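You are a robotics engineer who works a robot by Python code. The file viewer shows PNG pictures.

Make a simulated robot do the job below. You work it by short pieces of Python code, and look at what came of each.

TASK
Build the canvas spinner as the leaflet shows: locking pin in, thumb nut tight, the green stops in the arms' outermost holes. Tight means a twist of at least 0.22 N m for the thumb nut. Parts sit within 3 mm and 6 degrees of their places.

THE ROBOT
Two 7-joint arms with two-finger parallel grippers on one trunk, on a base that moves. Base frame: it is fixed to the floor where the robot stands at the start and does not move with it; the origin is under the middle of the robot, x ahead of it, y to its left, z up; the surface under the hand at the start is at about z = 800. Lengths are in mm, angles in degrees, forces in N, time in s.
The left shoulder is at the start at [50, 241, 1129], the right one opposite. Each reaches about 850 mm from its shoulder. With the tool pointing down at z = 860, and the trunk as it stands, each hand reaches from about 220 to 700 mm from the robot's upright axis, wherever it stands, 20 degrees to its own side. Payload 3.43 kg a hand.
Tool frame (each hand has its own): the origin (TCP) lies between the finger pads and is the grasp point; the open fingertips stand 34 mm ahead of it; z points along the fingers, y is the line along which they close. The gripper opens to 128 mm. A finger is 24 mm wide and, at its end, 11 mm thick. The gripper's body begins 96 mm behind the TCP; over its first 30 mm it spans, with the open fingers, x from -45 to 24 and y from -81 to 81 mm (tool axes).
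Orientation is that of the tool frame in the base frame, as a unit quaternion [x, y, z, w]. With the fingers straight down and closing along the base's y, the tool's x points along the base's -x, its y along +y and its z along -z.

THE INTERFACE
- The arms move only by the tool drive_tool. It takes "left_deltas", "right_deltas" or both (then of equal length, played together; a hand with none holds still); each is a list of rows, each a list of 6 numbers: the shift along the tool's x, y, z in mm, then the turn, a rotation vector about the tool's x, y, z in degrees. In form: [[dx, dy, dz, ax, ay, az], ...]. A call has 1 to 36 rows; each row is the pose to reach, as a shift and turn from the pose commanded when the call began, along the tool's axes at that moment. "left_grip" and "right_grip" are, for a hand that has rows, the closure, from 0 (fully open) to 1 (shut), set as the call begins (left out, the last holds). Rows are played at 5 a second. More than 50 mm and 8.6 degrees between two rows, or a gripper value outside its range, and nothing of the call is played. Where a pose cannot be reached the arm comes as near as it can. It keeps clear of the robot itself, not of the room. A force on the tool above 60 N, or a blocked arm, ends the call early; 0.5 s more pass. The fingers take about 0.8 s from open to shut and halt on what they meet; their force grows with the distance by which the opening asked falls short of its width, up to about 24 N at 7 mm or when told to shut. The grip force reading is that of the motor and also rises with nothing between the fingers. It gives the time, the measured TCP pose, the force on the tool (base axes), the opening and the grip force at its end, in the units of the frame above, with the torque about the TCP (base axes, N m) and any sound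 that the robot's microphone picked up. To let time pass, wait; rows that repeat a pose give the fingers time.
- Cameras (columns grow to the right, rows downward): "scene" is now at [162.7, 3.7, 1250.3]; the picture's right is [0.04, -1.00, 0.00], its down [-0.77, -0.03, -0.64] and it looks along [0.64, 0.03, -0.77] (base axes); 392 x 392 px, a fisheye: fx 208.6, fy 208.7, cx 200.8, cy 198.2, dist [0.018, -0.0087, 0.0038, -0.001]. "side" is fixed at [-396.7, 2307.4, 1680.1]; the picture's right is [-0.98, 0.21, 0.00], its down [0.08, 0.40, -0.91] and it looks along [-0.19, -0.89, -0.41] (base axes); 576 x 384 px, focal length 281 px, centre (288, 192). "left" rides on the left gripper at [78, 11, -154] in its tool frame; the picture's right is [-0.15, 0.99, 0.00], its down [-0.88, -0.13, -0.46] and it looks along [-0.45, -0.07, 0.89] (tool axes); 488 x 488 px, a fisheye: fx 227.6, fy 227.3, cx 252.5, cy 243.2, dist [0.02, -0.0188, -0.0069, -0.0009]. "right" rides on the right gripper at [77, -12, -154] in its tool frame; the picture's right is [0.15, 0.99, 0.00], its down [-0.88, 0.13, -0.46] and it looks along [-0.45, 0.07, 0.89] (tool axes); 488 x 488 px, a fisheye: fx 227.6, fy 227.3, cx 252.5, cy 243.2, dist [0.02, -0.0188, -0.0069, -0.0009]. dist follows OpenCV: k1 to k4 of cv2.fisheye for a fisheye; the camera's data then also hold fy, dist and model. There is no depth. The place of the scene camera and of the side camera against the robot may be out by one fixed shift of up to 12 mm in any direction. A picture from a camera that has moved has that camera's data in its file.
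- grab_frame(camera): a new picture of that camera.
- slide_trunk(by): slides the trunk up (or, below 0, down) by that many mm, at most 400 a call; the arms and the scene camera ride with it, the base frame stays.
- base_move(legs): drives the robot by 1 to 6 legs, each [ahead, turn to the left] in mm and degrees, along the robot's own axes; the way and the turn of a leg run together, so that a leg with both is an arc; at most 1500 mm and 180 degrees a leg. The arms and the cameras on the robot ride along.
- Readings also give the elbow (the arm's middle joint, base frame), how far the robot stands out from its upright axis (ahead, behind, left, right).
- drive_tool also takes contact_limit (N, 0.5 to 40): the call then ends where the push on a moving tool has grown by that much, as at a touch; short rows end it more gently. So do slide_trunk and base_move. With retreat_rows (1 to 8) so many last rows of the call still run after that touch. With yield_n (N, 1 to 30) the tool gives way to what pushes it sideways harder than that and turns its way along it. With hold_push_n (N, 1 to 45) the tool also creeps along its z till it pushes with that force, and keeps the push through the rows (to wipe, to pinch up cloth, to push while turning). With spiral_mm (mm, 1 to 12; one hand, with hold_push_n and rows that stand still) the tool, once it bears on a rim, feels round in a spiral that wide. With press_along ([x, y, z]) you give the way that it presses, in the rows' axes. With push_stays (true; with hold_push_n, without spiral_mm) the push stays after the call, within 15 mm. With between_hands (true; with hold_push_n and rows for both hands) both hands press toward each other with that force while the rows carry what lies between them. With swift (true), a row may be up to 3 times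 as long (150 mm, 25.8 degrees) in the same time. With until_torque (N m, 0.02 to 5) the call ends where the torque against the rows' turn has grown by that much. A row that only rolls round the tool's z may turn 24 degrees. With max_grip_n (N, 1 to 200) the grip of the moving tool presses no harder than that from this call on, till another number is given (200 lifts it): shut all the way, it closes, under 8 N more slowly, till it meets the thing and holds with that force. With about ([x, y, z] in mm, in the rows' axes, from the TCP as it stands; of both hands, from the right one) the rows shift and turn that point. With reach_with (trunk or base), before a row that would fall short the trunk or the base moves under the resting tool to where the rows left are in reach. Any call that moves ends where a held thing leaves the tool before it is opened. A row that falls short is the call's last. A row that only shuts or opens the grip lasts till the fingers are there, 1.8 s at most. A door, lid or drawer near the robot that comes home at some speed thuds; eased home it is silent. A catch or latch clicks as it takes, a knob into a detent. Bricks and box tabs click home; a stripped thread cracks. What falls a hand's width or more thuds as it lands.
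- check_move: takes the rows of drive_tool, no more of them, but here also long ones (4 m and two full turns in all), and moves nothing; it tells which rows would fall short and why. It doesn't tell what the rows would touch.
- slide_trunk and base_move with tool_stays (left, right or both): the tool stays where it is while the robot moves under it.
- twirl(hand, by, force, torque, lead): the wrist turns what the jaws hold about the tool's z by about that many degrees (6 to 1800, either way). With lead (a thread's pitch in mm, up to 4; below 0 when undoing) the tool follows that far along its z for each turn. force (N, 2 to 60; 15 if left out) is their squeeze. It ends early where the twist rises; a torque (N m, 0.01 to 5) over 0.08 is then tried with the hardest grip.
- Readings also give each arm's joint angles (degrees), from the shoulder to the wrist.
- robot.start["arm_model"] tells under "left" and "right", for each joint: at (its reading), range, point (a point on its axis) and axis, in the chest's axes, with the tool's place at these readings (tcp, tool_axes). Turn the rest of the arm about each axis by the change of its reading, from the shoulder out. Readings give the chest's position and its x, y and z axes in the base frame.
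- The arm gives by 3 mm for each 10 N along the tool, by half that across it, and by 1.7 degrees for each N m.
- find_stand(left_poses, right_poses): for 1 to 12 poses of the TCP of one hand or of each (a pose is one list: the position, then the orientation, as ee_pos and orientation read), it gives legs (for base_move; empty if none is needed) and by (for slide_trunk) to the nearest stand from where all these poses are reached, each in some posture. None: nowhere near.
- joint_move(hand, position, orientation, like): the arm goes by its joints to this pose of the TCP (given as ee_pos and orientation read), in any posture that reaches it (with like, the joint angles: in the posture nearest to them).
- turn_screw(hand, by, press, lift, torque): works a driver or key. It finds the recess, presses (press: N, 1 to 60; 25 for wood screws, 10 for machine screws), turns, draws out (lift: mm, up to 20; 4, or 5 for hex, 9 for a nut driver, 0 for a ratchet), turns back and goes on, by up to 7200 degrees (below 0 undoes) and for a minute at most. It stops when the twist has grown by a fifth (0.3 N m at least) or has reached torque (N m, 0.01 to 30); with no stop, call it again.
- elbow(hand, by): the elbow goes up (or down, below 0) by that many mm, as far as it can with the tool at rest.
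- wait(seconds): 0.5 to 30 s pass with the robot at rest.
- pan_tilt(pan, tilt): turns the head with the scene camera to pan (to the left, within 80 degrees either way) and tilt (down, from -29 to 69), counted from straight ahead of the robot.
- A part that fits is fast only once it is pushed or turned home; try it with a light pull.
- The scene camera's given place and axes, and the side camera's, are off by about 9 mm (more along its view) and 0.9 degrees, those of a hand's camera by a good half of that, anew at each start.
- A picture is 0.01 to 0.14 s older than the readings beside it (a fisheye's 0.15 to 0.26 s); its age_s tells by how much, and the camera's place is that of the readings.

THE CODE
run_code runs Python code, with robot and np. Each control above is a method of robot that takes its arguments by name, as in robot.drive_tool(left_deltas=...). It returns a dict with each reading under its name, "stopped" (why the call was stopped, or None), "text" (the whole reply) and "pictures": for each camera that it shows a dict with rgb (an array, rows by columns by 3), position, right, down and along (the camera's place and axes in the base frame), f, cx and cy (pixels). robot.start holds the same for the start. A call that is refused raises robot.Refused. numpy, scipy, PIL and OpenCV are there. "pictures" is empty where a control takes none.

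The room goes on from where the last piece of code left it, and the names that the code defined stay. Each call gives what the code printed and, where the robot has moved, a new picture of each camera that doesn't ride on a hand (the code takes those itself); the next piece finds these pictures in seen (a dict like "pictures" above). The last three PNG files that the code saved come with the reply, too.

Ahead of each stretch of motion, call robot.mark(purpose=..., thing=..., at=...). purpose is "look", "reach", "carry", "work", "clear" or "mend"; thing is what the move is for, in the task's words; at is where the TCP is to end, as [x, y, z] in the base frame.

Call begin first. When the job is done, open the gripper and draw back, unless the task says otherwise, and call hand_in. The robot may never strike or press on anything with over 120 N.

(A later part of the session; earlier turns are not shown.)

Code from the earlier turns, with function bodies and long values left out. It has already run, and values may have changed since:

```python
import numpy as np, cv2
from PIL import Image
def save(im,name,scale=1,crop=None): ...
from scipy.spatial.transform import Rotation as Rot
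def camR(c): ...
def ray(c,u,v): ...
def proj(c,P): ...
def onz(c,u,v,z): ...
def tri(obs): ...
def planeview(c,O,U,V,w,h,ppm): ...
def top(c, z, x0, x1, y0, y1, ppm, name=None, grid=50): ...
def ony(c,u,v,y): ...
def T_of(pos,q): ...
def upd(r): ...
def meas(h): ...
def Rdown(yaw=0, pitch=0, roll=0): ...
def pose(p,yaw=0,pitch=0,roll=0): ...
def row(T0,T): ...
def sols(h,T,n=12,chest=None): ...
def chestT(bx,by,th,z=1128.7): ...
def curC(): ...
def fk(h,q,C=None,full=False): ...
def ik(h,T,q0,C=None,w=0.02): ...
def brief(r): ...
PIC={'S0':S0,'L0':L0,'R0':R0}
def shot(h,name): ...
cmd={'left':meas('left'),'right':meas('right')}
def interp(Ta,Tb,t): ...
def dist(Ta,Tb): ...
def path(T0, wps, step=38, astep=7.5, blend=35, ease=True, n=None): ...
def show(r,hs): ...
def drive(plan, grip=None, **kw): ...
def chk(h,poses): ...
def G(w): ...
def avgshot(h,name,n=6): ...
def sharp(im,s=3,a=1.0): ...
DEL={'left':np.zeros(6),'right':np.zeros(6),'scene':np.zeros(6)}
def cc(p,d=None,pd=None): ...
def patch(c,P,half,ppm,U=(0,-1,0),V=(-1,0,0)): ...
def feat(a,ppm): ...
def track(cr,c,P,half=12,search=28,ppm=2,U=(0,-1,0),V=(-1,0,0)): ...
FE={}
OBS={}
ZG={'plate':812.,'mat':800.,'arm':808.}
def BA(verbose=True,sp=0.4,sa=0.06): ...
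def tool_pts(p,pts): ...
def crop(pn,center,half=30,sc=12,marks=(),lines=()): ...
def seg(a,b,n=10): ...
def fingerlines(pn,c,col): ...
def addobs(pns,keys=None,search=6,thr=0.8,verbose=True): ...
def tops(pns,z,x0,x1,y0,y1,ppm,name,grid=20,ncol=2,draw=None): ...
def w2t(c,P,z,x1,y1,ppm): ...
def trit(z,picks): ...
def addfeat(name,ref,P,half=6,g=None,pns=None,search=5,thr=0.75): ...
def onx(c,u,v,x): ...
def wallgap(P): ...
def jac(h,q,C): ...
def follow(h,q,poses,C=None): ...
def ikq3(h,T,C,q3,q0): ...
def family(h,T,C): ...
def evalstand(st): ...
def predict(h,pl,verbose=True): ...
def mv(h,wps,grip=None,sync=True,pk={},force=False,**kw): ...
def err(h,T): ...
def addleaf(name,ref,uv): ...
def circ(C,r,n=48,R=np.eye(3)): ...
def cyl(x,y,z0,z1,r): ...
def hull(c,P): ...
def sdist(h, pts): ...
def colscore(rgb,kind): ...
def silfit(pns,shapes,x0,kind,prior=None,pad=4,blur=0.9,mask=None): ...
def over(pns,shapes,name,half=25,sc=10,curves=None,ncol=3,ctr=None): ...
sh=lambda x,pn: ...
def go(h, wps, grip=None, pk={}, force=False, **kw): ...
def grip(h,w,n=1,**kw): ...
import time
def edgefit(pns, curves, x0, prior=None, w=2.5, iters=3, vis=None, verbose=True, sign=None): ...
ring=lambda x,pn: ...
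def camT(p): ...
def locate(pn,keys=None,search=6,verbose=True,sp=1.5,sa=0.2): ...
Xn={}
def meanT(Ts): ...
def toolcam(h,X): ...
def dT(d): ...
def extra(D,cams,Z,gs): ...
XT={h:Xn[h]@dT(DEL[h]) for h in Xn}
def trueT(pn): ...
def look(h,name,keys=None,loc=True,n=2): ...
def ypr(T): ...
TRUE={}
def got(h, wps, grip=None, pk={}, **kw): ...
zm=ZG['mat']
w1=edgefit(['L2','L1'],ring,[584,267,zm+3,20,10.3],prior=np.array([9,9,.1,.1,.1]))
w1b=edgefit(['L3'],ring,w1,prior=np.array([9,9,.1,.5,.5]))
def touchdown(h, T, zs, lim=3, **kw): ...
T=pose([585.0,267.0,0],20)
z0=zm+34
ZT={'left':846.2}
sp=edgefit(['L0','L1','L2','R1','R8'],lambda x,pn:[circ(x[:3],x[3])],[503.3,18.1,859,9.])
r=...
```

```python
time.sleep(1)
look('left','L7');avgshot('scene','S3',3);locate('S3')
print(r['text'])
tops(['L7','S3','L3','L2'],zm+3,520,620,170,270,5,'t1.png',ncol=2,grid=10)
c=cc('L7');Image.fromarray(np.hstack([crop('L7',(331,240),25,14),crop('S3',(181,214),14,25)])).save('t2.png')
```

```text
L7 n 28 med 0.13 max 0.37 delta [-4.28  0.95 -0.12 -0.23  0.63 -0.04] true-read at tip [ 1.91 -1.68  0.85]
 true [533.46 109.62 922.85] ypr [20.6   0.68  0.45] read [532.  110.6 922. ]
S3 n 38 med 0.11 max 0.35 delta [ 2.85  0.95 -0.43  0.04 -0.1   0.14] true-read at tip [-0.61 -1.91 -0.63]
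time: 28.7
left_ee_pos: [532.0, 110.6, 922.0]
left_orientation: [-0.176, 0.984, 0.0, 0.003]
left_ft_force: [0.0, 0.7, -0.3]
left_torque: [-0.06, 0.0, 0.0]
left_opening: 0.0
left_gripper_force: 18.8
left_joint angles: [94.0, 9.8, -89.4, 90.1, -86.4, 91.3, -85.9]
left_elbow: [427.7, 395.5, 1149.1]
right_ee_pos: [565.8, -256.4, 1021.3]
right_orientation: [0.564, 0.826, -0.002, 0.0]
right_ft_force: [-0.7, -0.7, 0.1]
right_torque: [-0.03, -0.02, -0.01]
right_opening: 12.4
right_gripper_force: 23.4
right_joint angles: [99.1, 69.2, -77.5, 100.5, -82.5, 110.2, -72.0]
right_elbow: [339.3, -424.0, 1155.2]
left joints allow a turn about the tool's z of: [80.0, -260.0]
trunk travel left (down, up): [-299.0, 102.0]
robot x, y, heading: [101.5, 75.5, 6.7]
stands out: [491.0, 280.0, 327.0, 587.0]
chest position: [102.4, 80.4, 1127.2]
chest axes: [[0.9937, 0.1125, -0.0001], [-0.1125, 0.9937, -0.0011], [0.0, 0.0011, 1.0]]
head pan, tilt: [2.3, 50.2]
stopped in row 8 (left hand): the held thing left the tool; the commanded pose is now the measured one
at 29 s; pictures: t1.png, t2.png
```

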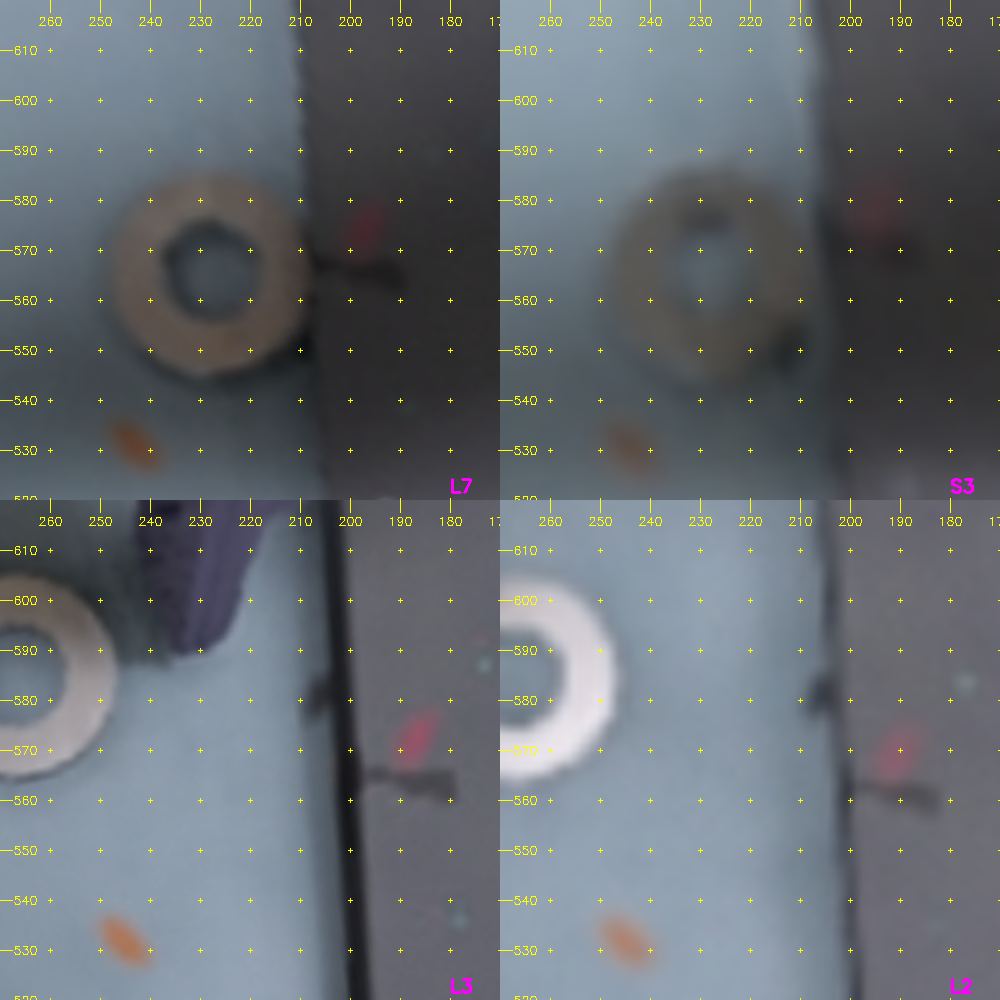

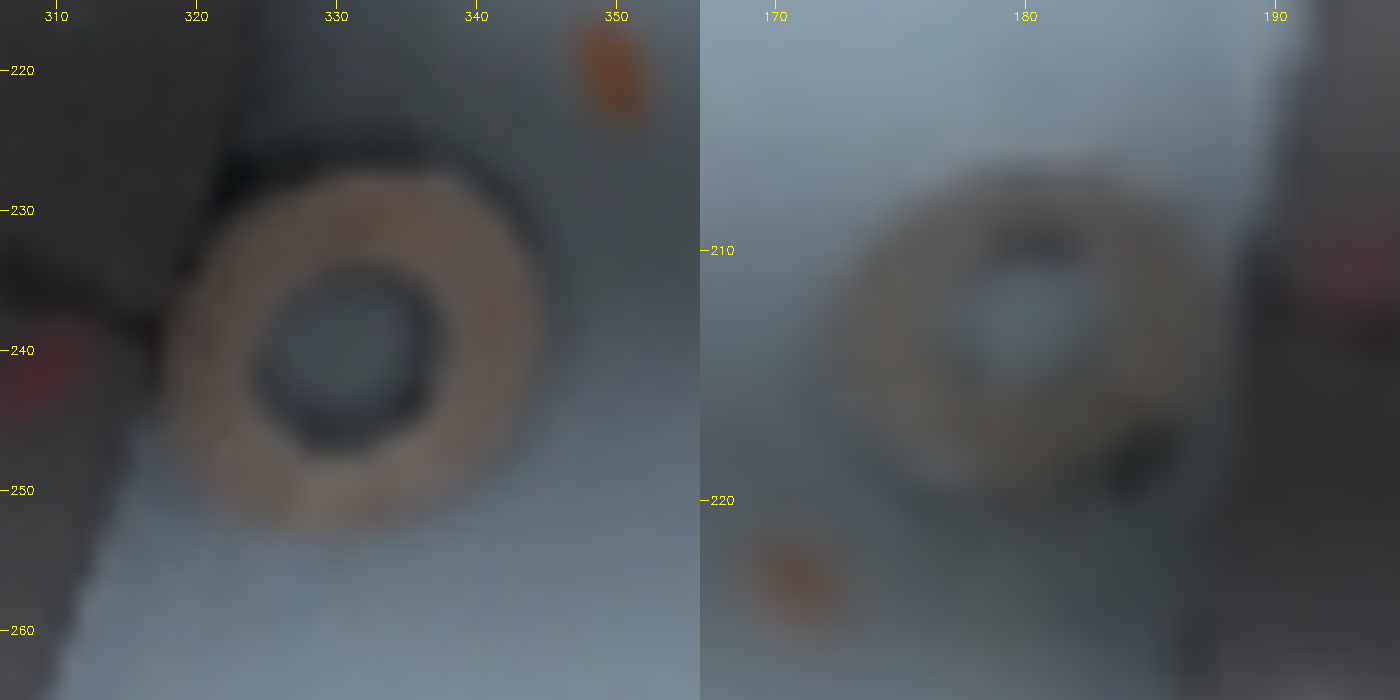

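```python
w1=edgefit(['L7'],ring,[565,228,zm+3,20,10.5],prior=np.array([9,9,.1,.1,.1]))
robot.mark(purpose='mend',thing='first washer',at=[w1[0],w1[1],zm+34])
r=go('left',[pose([w1[0]-3,w1[1]-10,915],80),pose([w1[0],w1[1],zm+34+12],93.5)],grip=52)
look('left','L8');save(PIC['L8'],'l.png',2)
w1b=edgefit(['L8'],ring,w1,prior=np.array([9,9,.1,.5,.5]))
over(['L8'],None,'t1.png',40,11,lambda pn:ring(w1b,pn))
```

```text
fit [565.84 227.95 813.62  20.02  10.13] n 98 med res 0.15 px
 pred left end q [ 89.  26. -95.  92. -91.  85. -27.] elbow [ 397.  475. 1119.] min margin 24 max err 0.3 min wall gap 947 rows 11
t=31.3 stopped=None
 left pos [565.6, 229.2, 855.0] F [-0.3, 0.4, 0.5] Tq [0.03, -0.01, 0.02] open 51.7 gf 0.1 q [88.1, 26.1, -94.0, 92.2, -91.9, 85.6, -26.8] elbow [398.1, 473.1, 1120.0]
 left joints allow a turn about the tool's z of: [140.0, -200.0]
L8 n 6 med 0.16 max 0.27 delta [-1.84  1.26 -3.   -0.07  0.02  0.18] true-read at tip [ 1.73 -0.18  3.34]
 true [566.16 227.08 859.13] ypr [93.36  0.49  0.23] read [565.6 229.2 855. ]
fit [566.09 228.55 813.62  20.09  10.36] n 103 med res 0.10 px
at 31 s; pictures: scene, side, l.png, t1.png
```

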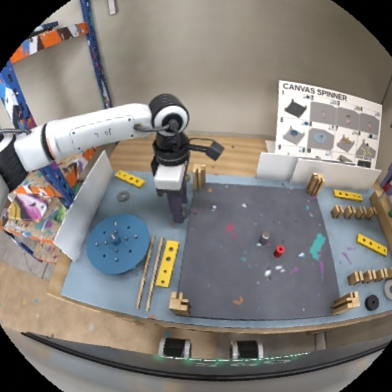

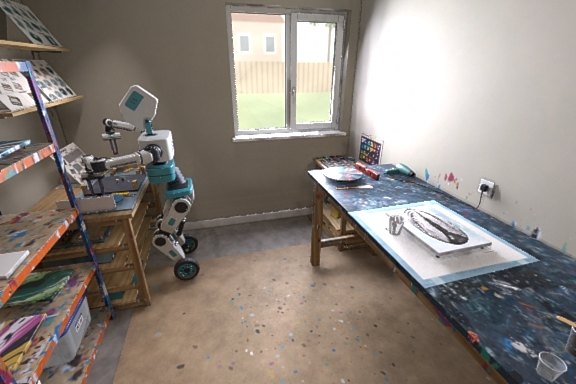

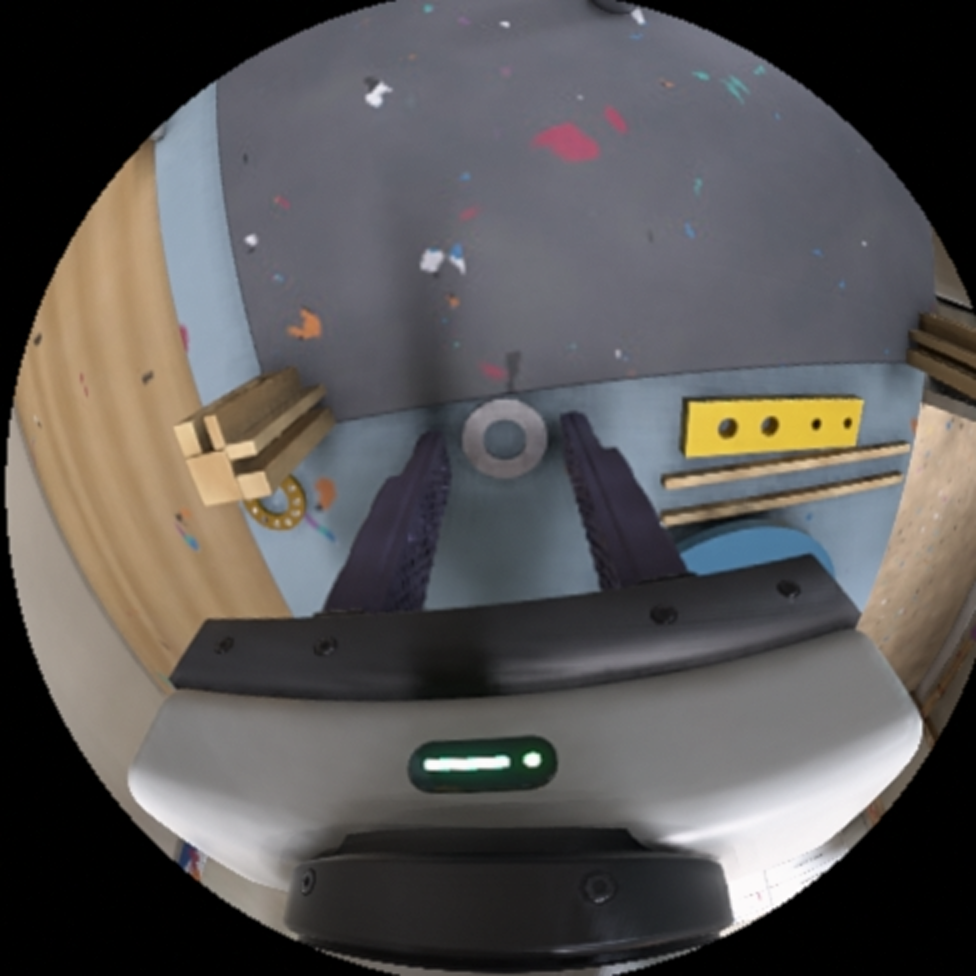

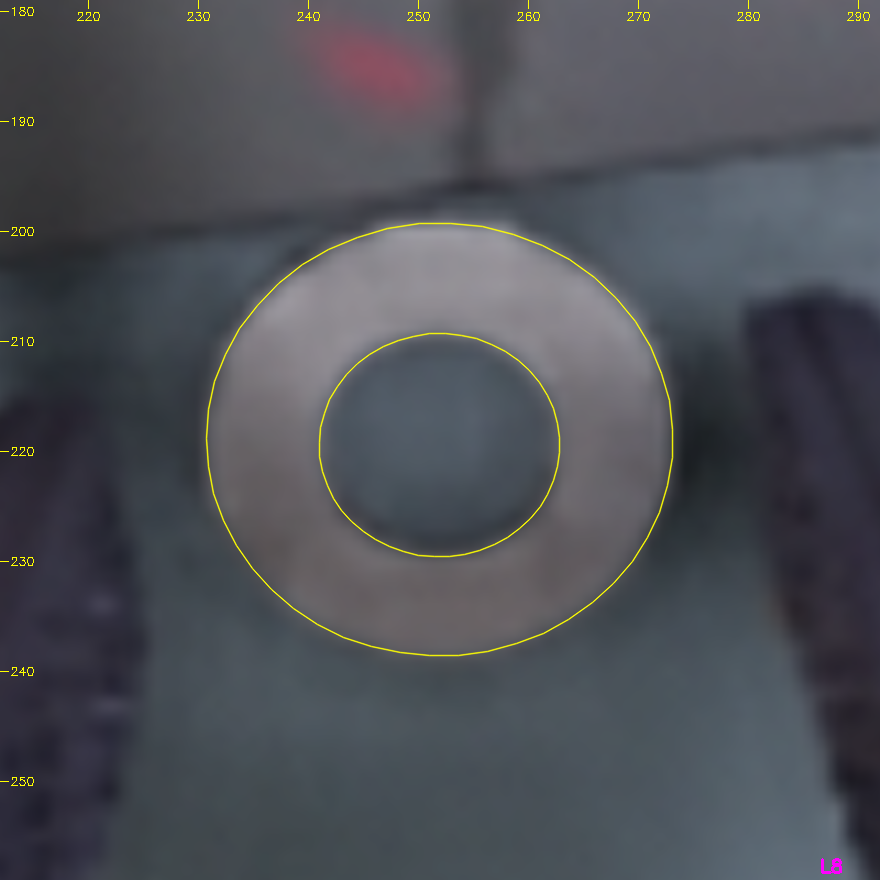

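```python
def handmask(pn,u):
    # True where pixel u is clear of the hand itself
    p=PIC[pn];u=np.atleast_2d(u)
    if p['cam']=='scene': return np.hypot(u[:,0]-200,u[:,1]-198)<200
    h=p['cam'];c=toolcam(h,XT[h]);w=p.get('open',127.8)/2;ok=np.hypot(u[:,0]-248,u[:,1]-243)<232
    for s_ in(-1,1):
        B=np.array([[x,s_*y,z] for x in(-13,13) for y,z in((w,34),(w+11,34),(w,-96),(w+19,-96),(w+18,0))],float)
        ok&=sdist(hull(c,B),u)<-5
    ok&=u[:,1]<(np.interp(u[:,0],[85,110,250,400],[290,278,300,312]) if h=='right' else np.interp(u[:,0],[95,250,400,430],[305,298,274,272]))
    return ok
def autofeat(pn,z,g,region,prefix,thr=0.10,mind=14):
    x0,x1,y0,y1=region;c=cc(pn);im=top(c,z,x0,x1,y0,y1,2,None,0).astype(np.float32);lg=np.log(im+12)
    d=cv2.GaussianBlur(lg,(0,0),2.5)-cv2.GaussianBlur(lg,(0,0),8);e=np.linalg.norm(d,axis=-1)
    mx=(e==cv2.dilate(e,np.ones((15,15))))&(e>thr);new=[]
    for j,i in sorted(zip(*np.nonzero(mx)),key=lambda a:-e[a]):
        P=np.array([x1-j/2,y1-i/2,z])
        if not okplace(P,g): continue
        if not handmask(pn,proj(c,P+np.array([[a,b,0] for a in(-9,9) for b in(-9,9)]))).all(): continue
        if any(np.linalg.norm(P-f['P'])<mind for f in FE.values()): continue
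        # blob, not an edge
        w_=e[max(j-16,0):j+17,max(i-16,0):i+17];bd=np.r_[w_[0],w_[-1],w_[:,0],w_[:,-1]]
        if bd.max()>0.6*e[j,i]: continue
        k='%s%d'%(prefix,len(FE));FE[k]=dict(P=P,g=g,ref=pn,half=8);OBS[(k,pn)]=proj(c,P);new.append(k)
    return new
TH=3.5;CT=np.array([502.5,18.4]);Rt=Rot.from_euler('z',TH,degrees=True).as_matrix()
def tf(P): return (np.array(P)[:2]-CT)@Rt[:2,:2]
def okplace(P,g):
    a=tf(P)
    if g=='plate': return np.abs(a).max()<168 and np.linalg.norm(a)>22 and np.linalg.norm(a-[-32,-32])>25 and not(np.abs(a).min()>125)
    return True
new=[]
for pn in['L7','L8','L3','R8','L2']:
    new+=autofeat(pn,ZG['plate'],'plate',(310,700,-170,210),'p',0.07)
print(len(new))
for nm,pn,P in[('m20','L3',(543,320)),('m21','L3',(662,246)),('m22','L8',(675,268)),('m23','L3',(503,265))]:
    pass
def addobs(pns,keys=None,search=6,thr=0.8,verbose=True):
    for pn in pns:
        c=cc(pn);s_=pn+':'
        for k in (keys or FE):
            f=FE[k]
            if pn==f['ref'] or f.get('dead'): continue
            u=proj(c,f['P'])
            if not handmask(pn,u)[0]: continue
            cr=cc(f['ref']);U,V=f.get('UV',((0,-1,0),(-1,0,0)))
            d=ray(cr,*OBS[(k,f['ref'])]);P=cr['position']+d*((f['P']-cr['position'])@d)
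            uv,sc,off=track(cr,c,P,f['half'],search,2,U,V)
            if sc>thr: OBS[(k,pn)]=uv;s_+=' %s(%.2f %.1f,%.1f)'%(k,sc,off[0],off[1])
        if verbose: print(s_)
for k in [k for k in OBS if k[1] in('L5','L6','S3')]: del OBS[k]
addobs(['L0','L1','L2','L3','L4','L7','L8','R0','R1','R2','R4','R8'],new,3,0.85,False)
addobs(['L3','L4','L7','L8'],[k for k in FE if k[0] in 'pmah' and k not in new],3,0.8,False)
print(len(OBS),len(FE))
t0=time.time();BA(sp=1.2,sa=0.2);print(time.time()-t0)
XT={h:Xn[h]@dT(DEL[h]) for h in Xn}
for pn in['L0','L1','L2','L3','L4','L7','L8','R0','R1','R2','R3','R4','R8']:
    T0=PIC[pn].get('T0',PIC[pn]['T']);print(pn,trueT(pn)[:3,3],trueT(pn)[:3,3]-T0[:3,3],Rot.from_matrix(trueT(pn)[:3,:3]@T0[:3,:3].T).as_rotvec(degrees=True))
```

```text
43
615 103
left [-1.01  1.95 -1.07 -0.13  0.31 -0.21] +- [0.47 0.46 0.86 0.09 0.09 0.1 ]
right [ 2.53 -0.3  -8.89  0.27 -0.72 -0.13] +- [0.5  0.52 0.84 0.1  0.1  0.1 ]
scene [-13.81   1.32  -2.71   0.37  -1.14   0.28] +- [1.64 1.65 1.68 0.23 0.24 0.23]
arm 819.84 +- 1.04
mat 809.61 +- 1.06
plate 827.45 +- 1.02
L0 68 rms 0.15 max 0.53 (p90) [ 0.34 -1.76  0.   -0.03 -0.12 -0.02]
L1 37 rms 0.16 max 0.41 (p63) [-0.58 -0.03  0.01  0.16 -0.1   0.03]
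L2 60 rms 0.13 max 0.37 (p71) [ 1.69 -0.17  0.01 -0.06 -0.03 -0.16]
L3 32 rms 0.11 max 0.26 (p66) [ 0.08 -0.3  -0.8   0.09 -0.17 -0.07]
L4 28 rms 0.12 max 0.27 (m1) [ 0.04 -0.14  0.13  0.1  -0.09  0.04]
L7 62 rms 0.12 max 0.36 (m4) [-3.47  0.36  0.53 -0.22  0.51 -0.1 ]
L8 28 rms 0.18 max 0.53 (p66) [-1.33  0.84 -1.39  0.05 -0.    0.22]
R0 42 rms 0.19 max 0.67 (p18) [ 0.69 -0.05  0.6  -0.03  0.04  0.04]
R1 62 rms 0.14 max 0.29 (a15) [ 0.16 -0.29 -1.31  0.05  0.03  0.01]
R2 19 rms 0.15 max 0.41 (a0) [ 0.57 -1.55 -1.28  0.08  0.07 -0.03]
R3 11 rms 0.10 max 0.23 (l11) [-0.38 -0.35  0.4   0.15  0.03  0.03]
R4 14 rms 0.14 max 0.35 (a0) [ 0.82  0.08  1.   -0.01 -0.07  0.11]
R8 35 rms 0.15 max 0.38 (a0) [ 1.19  0.53 -0.62 -0.01  0.05 -0.14]
S0 37 rms 0.15 max 0.49 (p11) [ 0.19  0.55 -1.76 -0.06 -0.16  0.07]
S1 28 rms 0.19 max 0.56 (a9) [ 0.08 -1.41  2.05  0.13 -0.03  0.04]
S2 44 rms 0.16 max 0.57 (m4) [-0.98  0.91 -0.4   0.05 -0.13 -0.02]
15.463889360427856
L0 [ 502.48   81.04 1070.84] [0.88 0.64 0.24] [-0.21 -0.04  0.03]
L1 [ 430.91  389.48 1070.37] [-0.19 -0.12 -0.53] [-0.19  0.18 -0.04]
L2 [ 592.62  218.11 1070.45] [-0.98  3.21 -0.45] [ 0.   -0.11  0.02]
L3 [582.66 267.72 865.82] [ 0.26 -0.08  0.22] [-0.08 -0.01  0.06]
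L4 [585.26 267.73 846.03] [ 0.26 -0.27  0.53] [-0.1   0.07  0.08]
L7 [533.13 109.99 921.99] [ 1.13 -0.61 -0.01] [ 0.46 -0.16  0.32]
L8 [565.7  227.15 857.33] [ 0.1  -2.05  2.33] [ 0.03  0.1  -0.09]
R0 [ 400.63 -284.44 1148.68] [-0.07  0.86 -0.22] [0.05 0.   0.02]
R1 [ 555.5    31.6  1149.68] [-0.9  -0.6   0.58] [-0.07  0.15 -0.09]
R2 [ 729.01 -245.21 1064.98] [-0.69 -0.21 -0.72] [0.13 0.15 0.07]
R3 [ 819.59 -262.76  990.08] [-0.11 -1.56 -0.62] [-0.02  0.15 -0.07]
R4 [ 681.25 -403.3   965.9 ] [ 1.05 -1.3  -0.3 ] [-0.03  0.17 -0.1 ]
R8 [ 566.28 -258.09 1021.56] [ 0.98  1.51 -0.34] [-0.08 -0.14  0.09]
at 31 s; pictures: none, as the robot has not moved
```

```python
zm=ZG['mat'];TRUE['left']=trueT('L8');PIC['L8']['T']=trueT('L8')
w1b=edgefit(['L8'],ring,[566,228.5,zm+3,20,10.4],prior=np.array([9,9,.1,.5,.5]))
T=pose([w1b[0],w1b[1],0],93.5)
cmd['left']=TRUE['left'].copy()
def atz(T,z):
    A=T.copy();A[2,3]=z;return A
r=drive({'left':[atz(T,852),atz(T,848),atz(T,846.5)]})
r=robot.drive_tool(left_deltas=[[0]*6]*4,hold_push_n=4);upd(r);show(r,['left'])
look('left','L9')
```

```text
fit [565.78 228.21 812.61  20.01  10.32] n 103 med res 0.10 px
t=32.3 stopped=None
 left pos [564.0, 229.9, 846.2] F [0.0, 0.3, 2.5] Tq [0.01, 0.09, 0.01] open 51.7 gf 0.1 q [87.1, 26.6, -94.4, 92.4, -93.0, 84.2, -27.0] elbow [397.1, 478.1, 1114.3]
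 left joints allow a turn about the tool's z of: [140.0, -200.0]
t=33.3 stopped=None
 left pos [564.1, 229.9, 846.1] F [0.9, 0.2, 3.0] Tq [0.0, 0.08, 0.0] open 51.7 gf 0.0 q [87.1, 26.5, -94.4, 92.2, -92.9, 84.3, -27.1] elbow [397.1, 478.1, 1114.3]
 left joints allow a turn about the tool's z of: [140.0, -200.0]
L9 n 25 med 0.15 max 0.71 delta [-0.2  -2.5  -1.06  0.    0.08  0.05] true-read at tip [-0.33 -2.7  -0.19]
 true [566.04 228.49 846.24] ypr [93.36  0.02 -0.13] read [564.1 229.9 846.1]
at 33 s; pictures: scene, side
```

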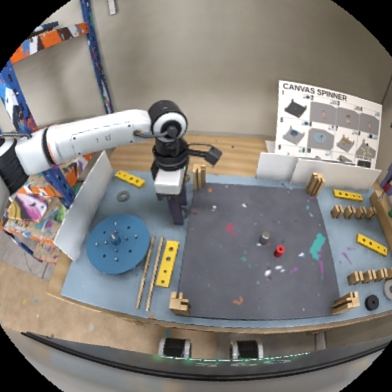

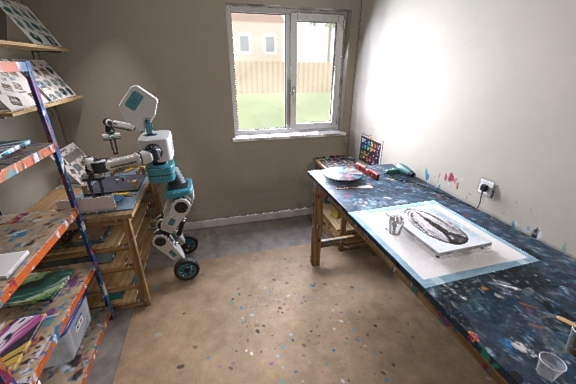

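```python
r=robot.drive_tool(left_deltas=[[0]*6]*7,left_grip=1.0,max_grip_n=8,hold_push_n=2.5);upd(r);show(r,['left'])
look('left','L10')
def inhand(pn,curves,x0,prior,**kw):
    # fit in the tool frame
    p=dict(PIC[pn]);c=toolcam(p['cam'],XT[p['cam']]@np.linalg.inv(dT(DEL[p['cam']])))
    for k in('position','right','down','along'): p[k]=c[k]
    p.pop('_R',None);PIC[pn+'t']=p
    return edgefit([pn+'t'],curves,x0,prior,**kw)
def ringt(x,pn):
    R=Rot.from_rotvec(np.radians([0,x[3],0])).as_matrix();return [circ(x[:3],20,48,R),circ(x[:3],10.35,48,R)]
pr=np.array([5,5,3,10.])
a=inhand('L10',ringt,[0,0,33,0.],pr)
r=robot.drive_tool(left_deltas=[[0,0,-2,0,0,0],[0,0,-5,0,0,0],[0,0,-6,0,0,0]]);upd(r);show(r,['left'])
look('left','L11');b=inhand('L11',ringt,a,pr)
over(['L10t','L11t'],None,'t1.png',32,11,lambda pn:ringt(a,pn))
```

```text
t=36.1 stopped=None
 left pos [567.3, 228.3, 845.7] F [-0.1, 0.0, 1.4] Tq [0.01, 0.02, 0.0] open 38.9 gf 7.0 q [87.1, 26.3, -94.3, 91.9, -92.8, 84.5, -26.9] elbow [397.0, 478.1, 1113.3]
 left joints allow a turn about the tool's z of: [140.0, -200.0]
L10 n 25 med 0.14 max 0.90 delta [ 0.04 -1.04 -0.57 -0.06  0.    0.12] true-read at tip [-0.17 -0.96  0.11]
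 true [566.33 227.85 846.18] ypr [93.63  0.14  0.03] read [567.3 228.3 845.7]
fit [ 0.06 -0.38 32.28  0.35] n 102 med res 0.11 px
t=37.0 stopped=None
 left pos [565.0, 228.9, 850.4] F [0.6, 0.9, 0.3] Tq [0.0, -0.01, -0.01] open 38.9 gf 7.1 q [87.5, 26.4, -94.1, 92.2, -92.5, 84.9, -26.8] elbow [398.3, 476.2, 1112.2]
 left joints allow a turn about the tool's z of: [140.0, -200.0]
L11 n 25 med 0.14 max 0.78 delta [-1.08 -2.32  1.28 -0.04 -0.04  0.12] true-read at tip [ 1.08 -1.43 -2.14]
 true [566.06 227.92 849.58] ypr [93.66  0.16  0.08] read [565.  228.9 850.4]
fit [-0.03 -0.4  32.55  0.66] n 102 med res 0.08 px
at 37 s; pictures: scene, side, t1.png
```

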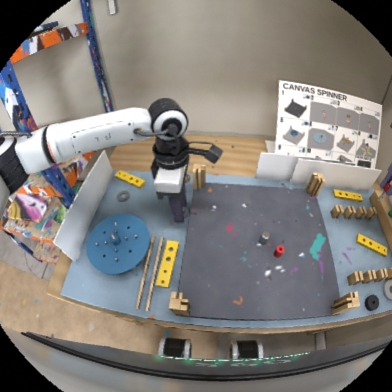

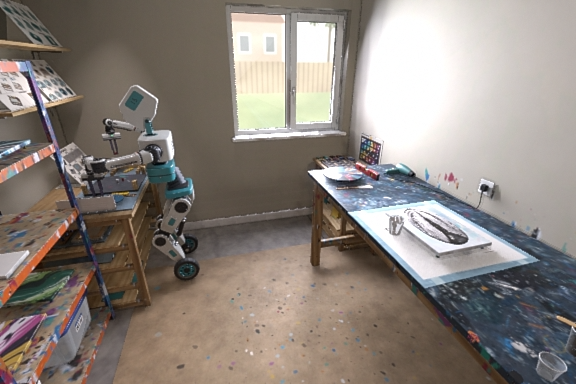

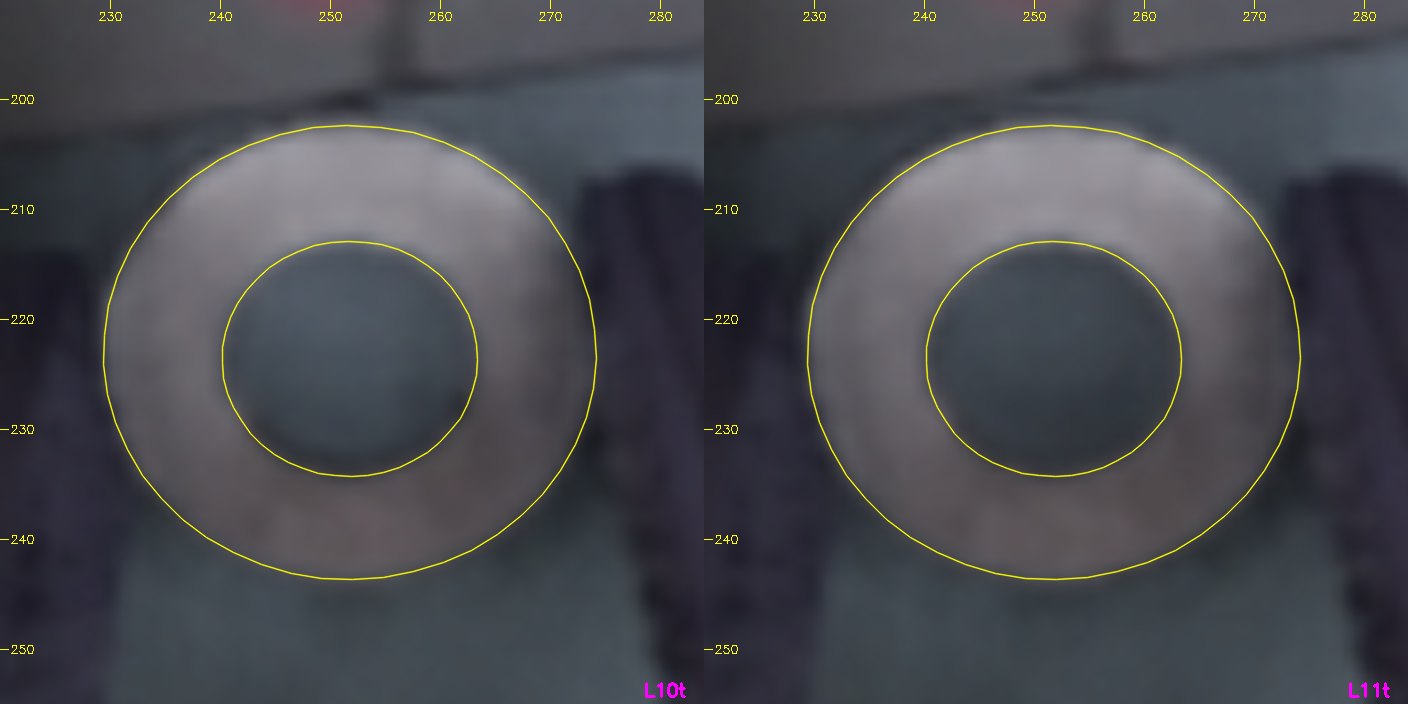

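```python
r=robot.wait(seconds=1.2);upd(r);show(r,['left'])
look('left','L12');b=inhand('L12',ringt,a,pr)
def shift(p1,p2,box):
    A=cv2.cvtColor(PIC[p1]['rgb'],cv2.COLOR_RGB2GRAY).astype(np.float32)[box[1]:box[3],box[0]:box[2]];B=cv2.cvtColor(PIC[p2]['rgb'],cv2.COLOR_RGB2GRAY).astype(np.float32)[box[1]:box[3],box[0]:box[2]]
    W=np.eye(2,3,dtype=np.float32);_,W=cv2.findTransformECC(A,B,W,cv2.MOTION_TRANSLATION);return W[:,2]
print(shift('L11','L12',(228,200,276,246)),shift('L10','L11',(228,203,276,246)))
```

```text
t=38.2 stopped=None
 left pos [565.2, 229.1, 850.4] F [0.4, 0.1, 0.4] Tq [0.04, 0.04, 0.0] open 38.9 gf 6.5 q [87.5, 26.4, -94.1, 92.2, -92.5, 84.9, -26.8] elbow [398.3, 476.2, 1112.2]
L12 n 25 med 0.15 max 0.77 delta [-0.77 -1.9   0.45 -0.06 -0.08  0.13] true-read at tip [ 0.91 -1.36 -1.19]
 true [566.01 228.18 850.63] ypr [93.64  0.17  0.02] read [565.2 229.1 850.4]
fit [-0.13 -0.46 32.83  0.65] n 102 med res 0.09 px
[-0.01 -0.04] [-0.01 -0.16]
at 38 s; pictures: scene, side
```

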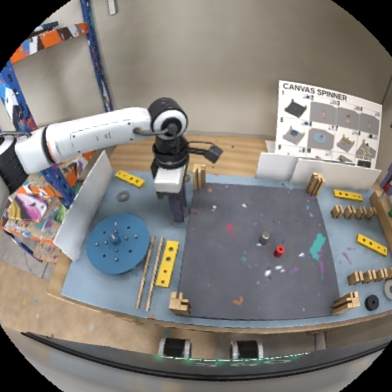

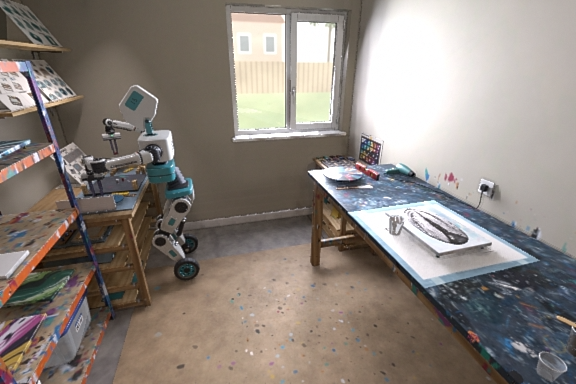

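```python
def look(h,name,keys=None,loc=True,n=2,w=0.5):
    if w:
        r=robot.wait(seconds=w);upd(r);print(' wait: F',r[h+'_ft_force'],'Tq',r[h+'_torque'],'open',r[h+'_opening'],'gf',r[h+'_gripper_force'],[l for l in r['text'].split('\n') if 'sound' in l or 'heard' in l])
    p=avgshot(h,name,n)
    p['T0']=p['T'].copy()
    if loc: locate(name,keys,search=4)
    p['T']=trueT(name);TRUE[h]=p['T'].copy()
    print(' true',p['T'][:3,3],'ypr',ypr(p['T']),'read',p['T0'][:3,3]);return p
sp=edgefit(['L0','L1','L2','L7','R1','R8'],lambda x,pn:[circ(x[:3],x[3])],[502.3,18.5,858,9.])
robot.mark(purpose='carry',thing='first washer',at=[sp[0],sp[1],ZT['left']+18])
A=TRUE['left'].copy();A[2,3]=880
r=got('left',[A,pose([sp[0]+12,sp[1]+40,sp[2]+36.5+10],93.5),pose([sp[0],sp[1],sp[2]+36.5+4],93.5)],pk=dict(blend=14,step=28))
look('left','L13');save(PIC['L13'],'l.png',2)
b=inhand('L13',ringt,a,pr);print(shift('L12','L13',(232,206,272,240)))
over(['L13'],None,'t1.png',40,11,lambda pn:[circ(sp[:3],sp[3])]+[tool_pts(PIC[pn],P) for P in ringt(b,pn)])
```

```text
fit [502.14  18.49 858.15   8.95] n 292 med res 0.12 px
 pred left end q [ 92.  -5. -91.  82. -88.  89.  -6.] elbow [ 435.  312. 1137.] min margin 18 max err 0.1 min wall gap 860 rows 10
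t=40.5 stopped=None
 left pos [501.2, 18.6, 898.9] F [0.0, -0.3, -0.6] Tq [-0.01, -0.04, -0.01] open 38.9 gf 6.9 q [91.5, -4.7, -90.3, 83.3, -88.6, 89.4, -4.8] elbow [437.7, 315.2, 1136.8]
 left joints allow a turn about the tool's z of: [160.0, -180.0]
 wait: F [-0.9, -0.1, -0.4] Tq [0.0, 0.0, -0.03] open 38.9 gf 6.9 []
L13 n 36 med 0.17 max 0.70 delta [ 0.56 -1.68  0.44  0.01  0.12 -0.01] true-read at tip [-1.07 -1.27 -1.17]
 true [501.19  18.8  899.63] ypr [93.65 -0.46 -0.12] read [501.3  18.9 899.1]
fit [-0.25 -0.33 33.25 -0.32] n 99 med res 0.15 px
[ 0.   -1.29]
at 41 s; pictures: scene, side, l.png, t1.png
```

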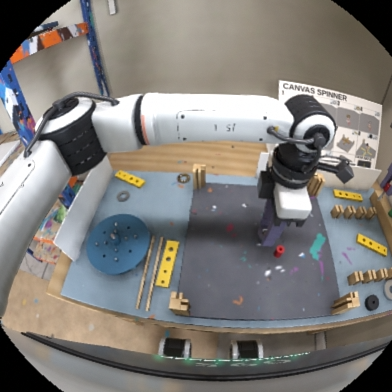

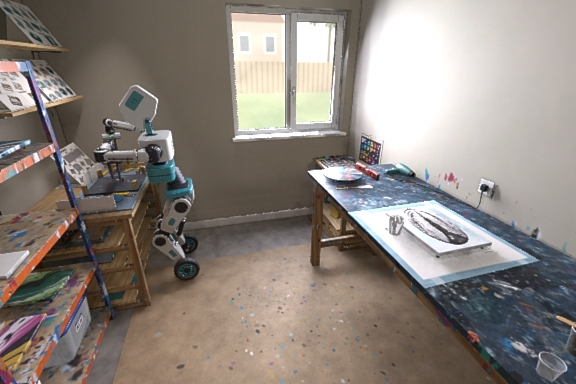

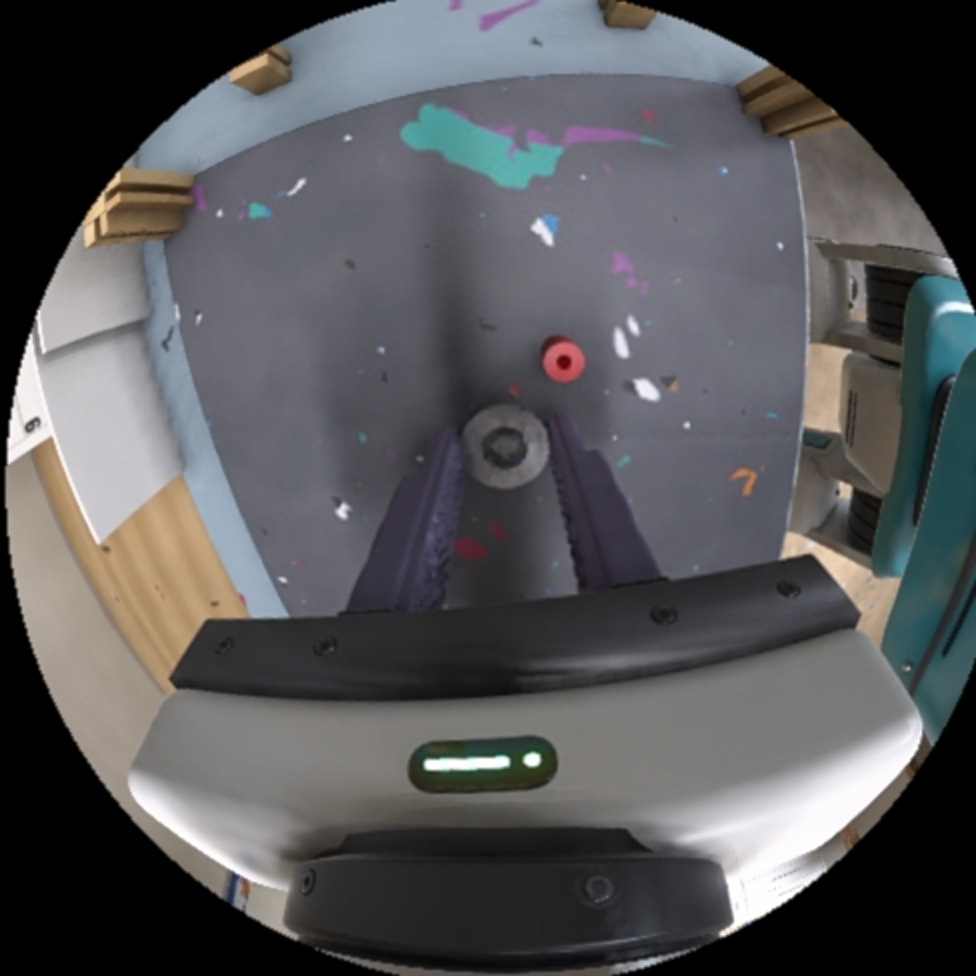

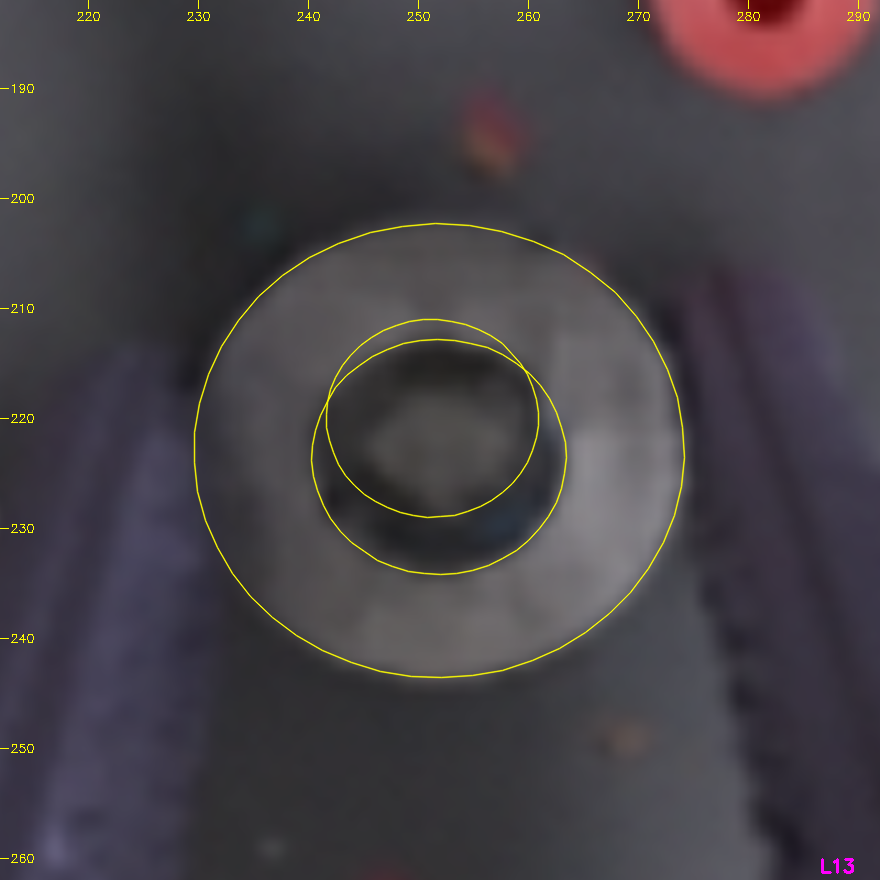

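```python
def aim(h,ptool,xy,z,R=None):
    # pose that puts the tool point ptool over xy, TCP at height z
    T=np.eye(4);T[:3,:3]=TRUE[h][:3,:3] if R is None else R;o=T[:3,:3]@np.array(ptool,float);T[:3,3]=[xy[0]-o[0],xy[1]-o[1],z];return T
T=aim('left',b[:3],sp,0);print(T[:3,3])
zpl=ZT['left']+ZG['plate']-ZG['mat']
r=touchdown('left',T,[898,895.5,893.5,891.5,889,885,880,875,870,867,zpl+1.3],4)
look('left','L14',w=0);b2=inhand('L14',ringt,b,pr)
over(['L14'],None,'t1.png',40,11,lambda pn:[circ(sp[:3],sp[3])]+[tool_pts(PIC[pn],P) for P in ringt(b2,pn)])
```

```text
[501.74  18.48   0.  ]
t=43.5 stopped=None
 left pos [503.1, 20.2, 866.1] F [0.1, -0.4, -0.5] Tq [-0.03, 0.02, 0.03] open 38.9 gf 7.0 q [88.5, -4.7, -93.1, 83.0, -91.3, 86.4, -5.0] elbow [438.7, 313.7, 1118.6]
 left joints allow a turn about the tool's z of: [160.0, -180.0]
L14 n 28 med 0.22 max 0.51 delta [ 0.48 -1.08 -1.55  0.1   0.06  0.07] true-read at tip [-0.89 -1.93  0.76]
 true [502.27  18.96 867.29] ypr [93.64 -0.37 -0.14] read [503.1  20.2 866.1]
fit [-0.35 -0.43 32.52  0.22] n 81 med res 0.27 px
at 44 s; pictures: scene, side, t1.png
```

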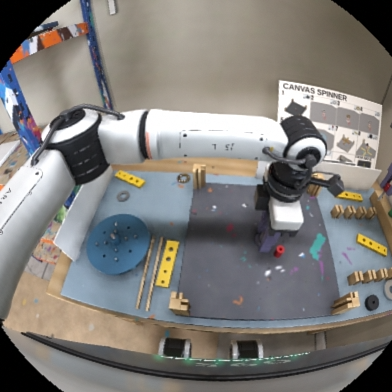

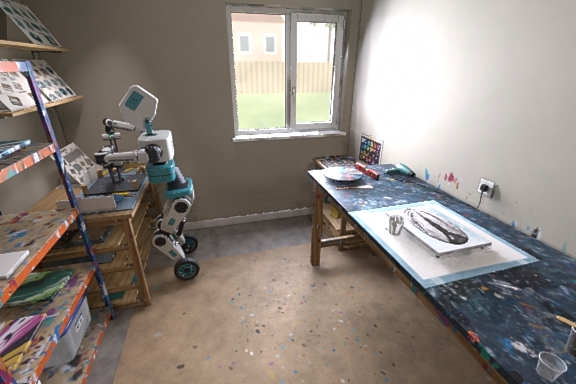

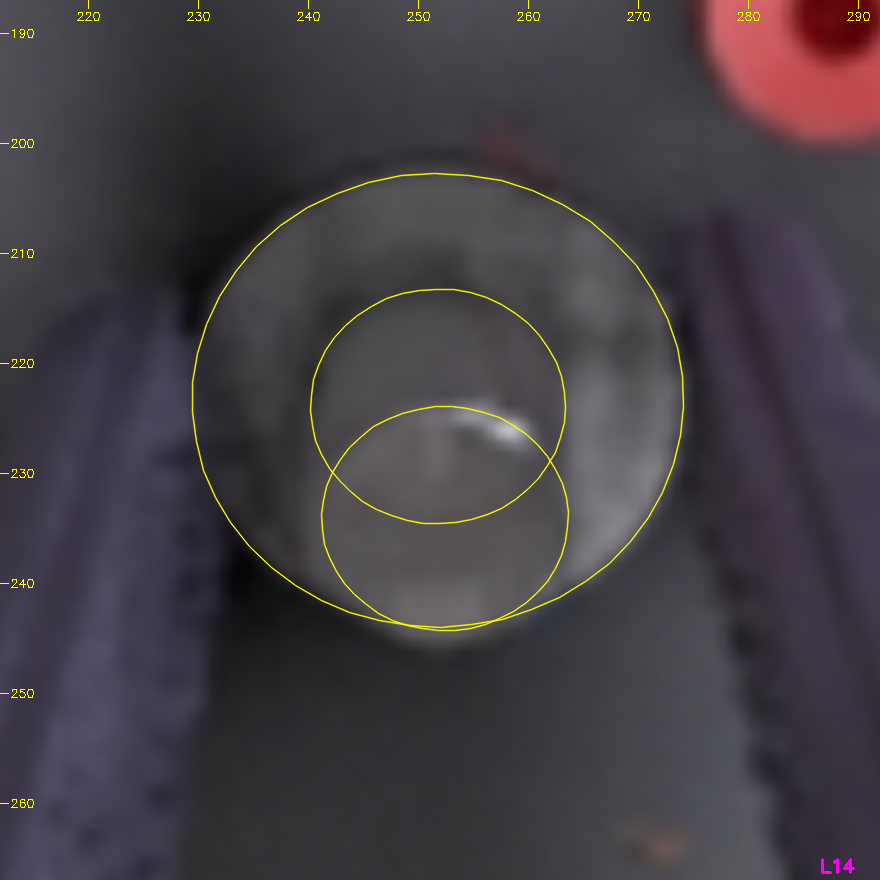

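```python
robot.mark(purpose='clear',thing='first washer',at=[502,18,910])
r=grip('left',52)
cg=edgefit(['L2','L8'],ring,[692.5,249,zm+6,20,10.4],prior=np.array([9,9,3,.3,.3]))
robot.mark(purpose='reach',thing='ball cage',at=[cg[0],cg[1],ZT['left']+1])
A=meas('left');A[2,3]=918
r=go('left',[A,pose([585,238,918],93.5),pose([cg[0],cg[1],885],93.5),pose([cg[0],cg[1],ZT['left']+14],93.5)],pk=dict(blend=25))
look('left','L15');save(PIC['L15'],'l.png',2)
cgb=edgefit(['L15'],ring,cg,prior=np.array([9,9,.1,.5,.5]))
over(['L15'],None,'t1.png',40,11,lambda pn:ring(cgb,pn))
```

```text
t=44.3 stopped=None
 left pos [503.1, 20.2, 866.0] F [-0.1, 0.1, 0.4] Tq [0.01, 0.02, -0.01] open 51.8 gf 0.2 q [88.5, -4.7, -93.1, 83.0, -91.3, 86.4, -5.1] elbow [438.7, 313.7, 1118.6]
 left joints allow a turn about the tool's z of: [160.0, -180.0]
fit [695.94 250.02 809.52  20.38   9.61] n 174 med res 0.25 px
 pred left end q [ 87.   9. -91.  46. -91.  87. -55.] elbow [ 429.  387. 1112.] min margin 18 max err 0.3 min wall gap 863 rows 12
t=47.1 stopped=None
 left pos [693.1, 249.0, 859.3] F [0.2, -0.1, 0.0] Tq [0.05, 0.0, -0.01] open 51.8 gf 0.2 q [87.1, 9.1, -91.0, 47.2, -91.1, 87.2, -54.7] elbow [426.5, 390.7, 1111.4]
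 left joints allow a turn about the tool's z of: [110.0, -220.0]
 wait: F [0.0, 0.4, -0.3] Tq [-0.02, -0.02, 0.01] open 51.8 gf 0.0 []
L15 n 13 med 0.19 max 0.40 delta [ 1.02 -2.18  0.49 -0.21  0.08  0.14] true-read at tip [-1.45 -0.89 -1.13]
 true [694.24 247.07 859.71] ypr [93.55  0.28  0.05] read [693.1 248.5 859.3]
fit [694.87 251.28 809.52  20.44  10.46] n 94 med res 0.10 px
at 48 s; pictures: scene, side, l.png, t1.png
```

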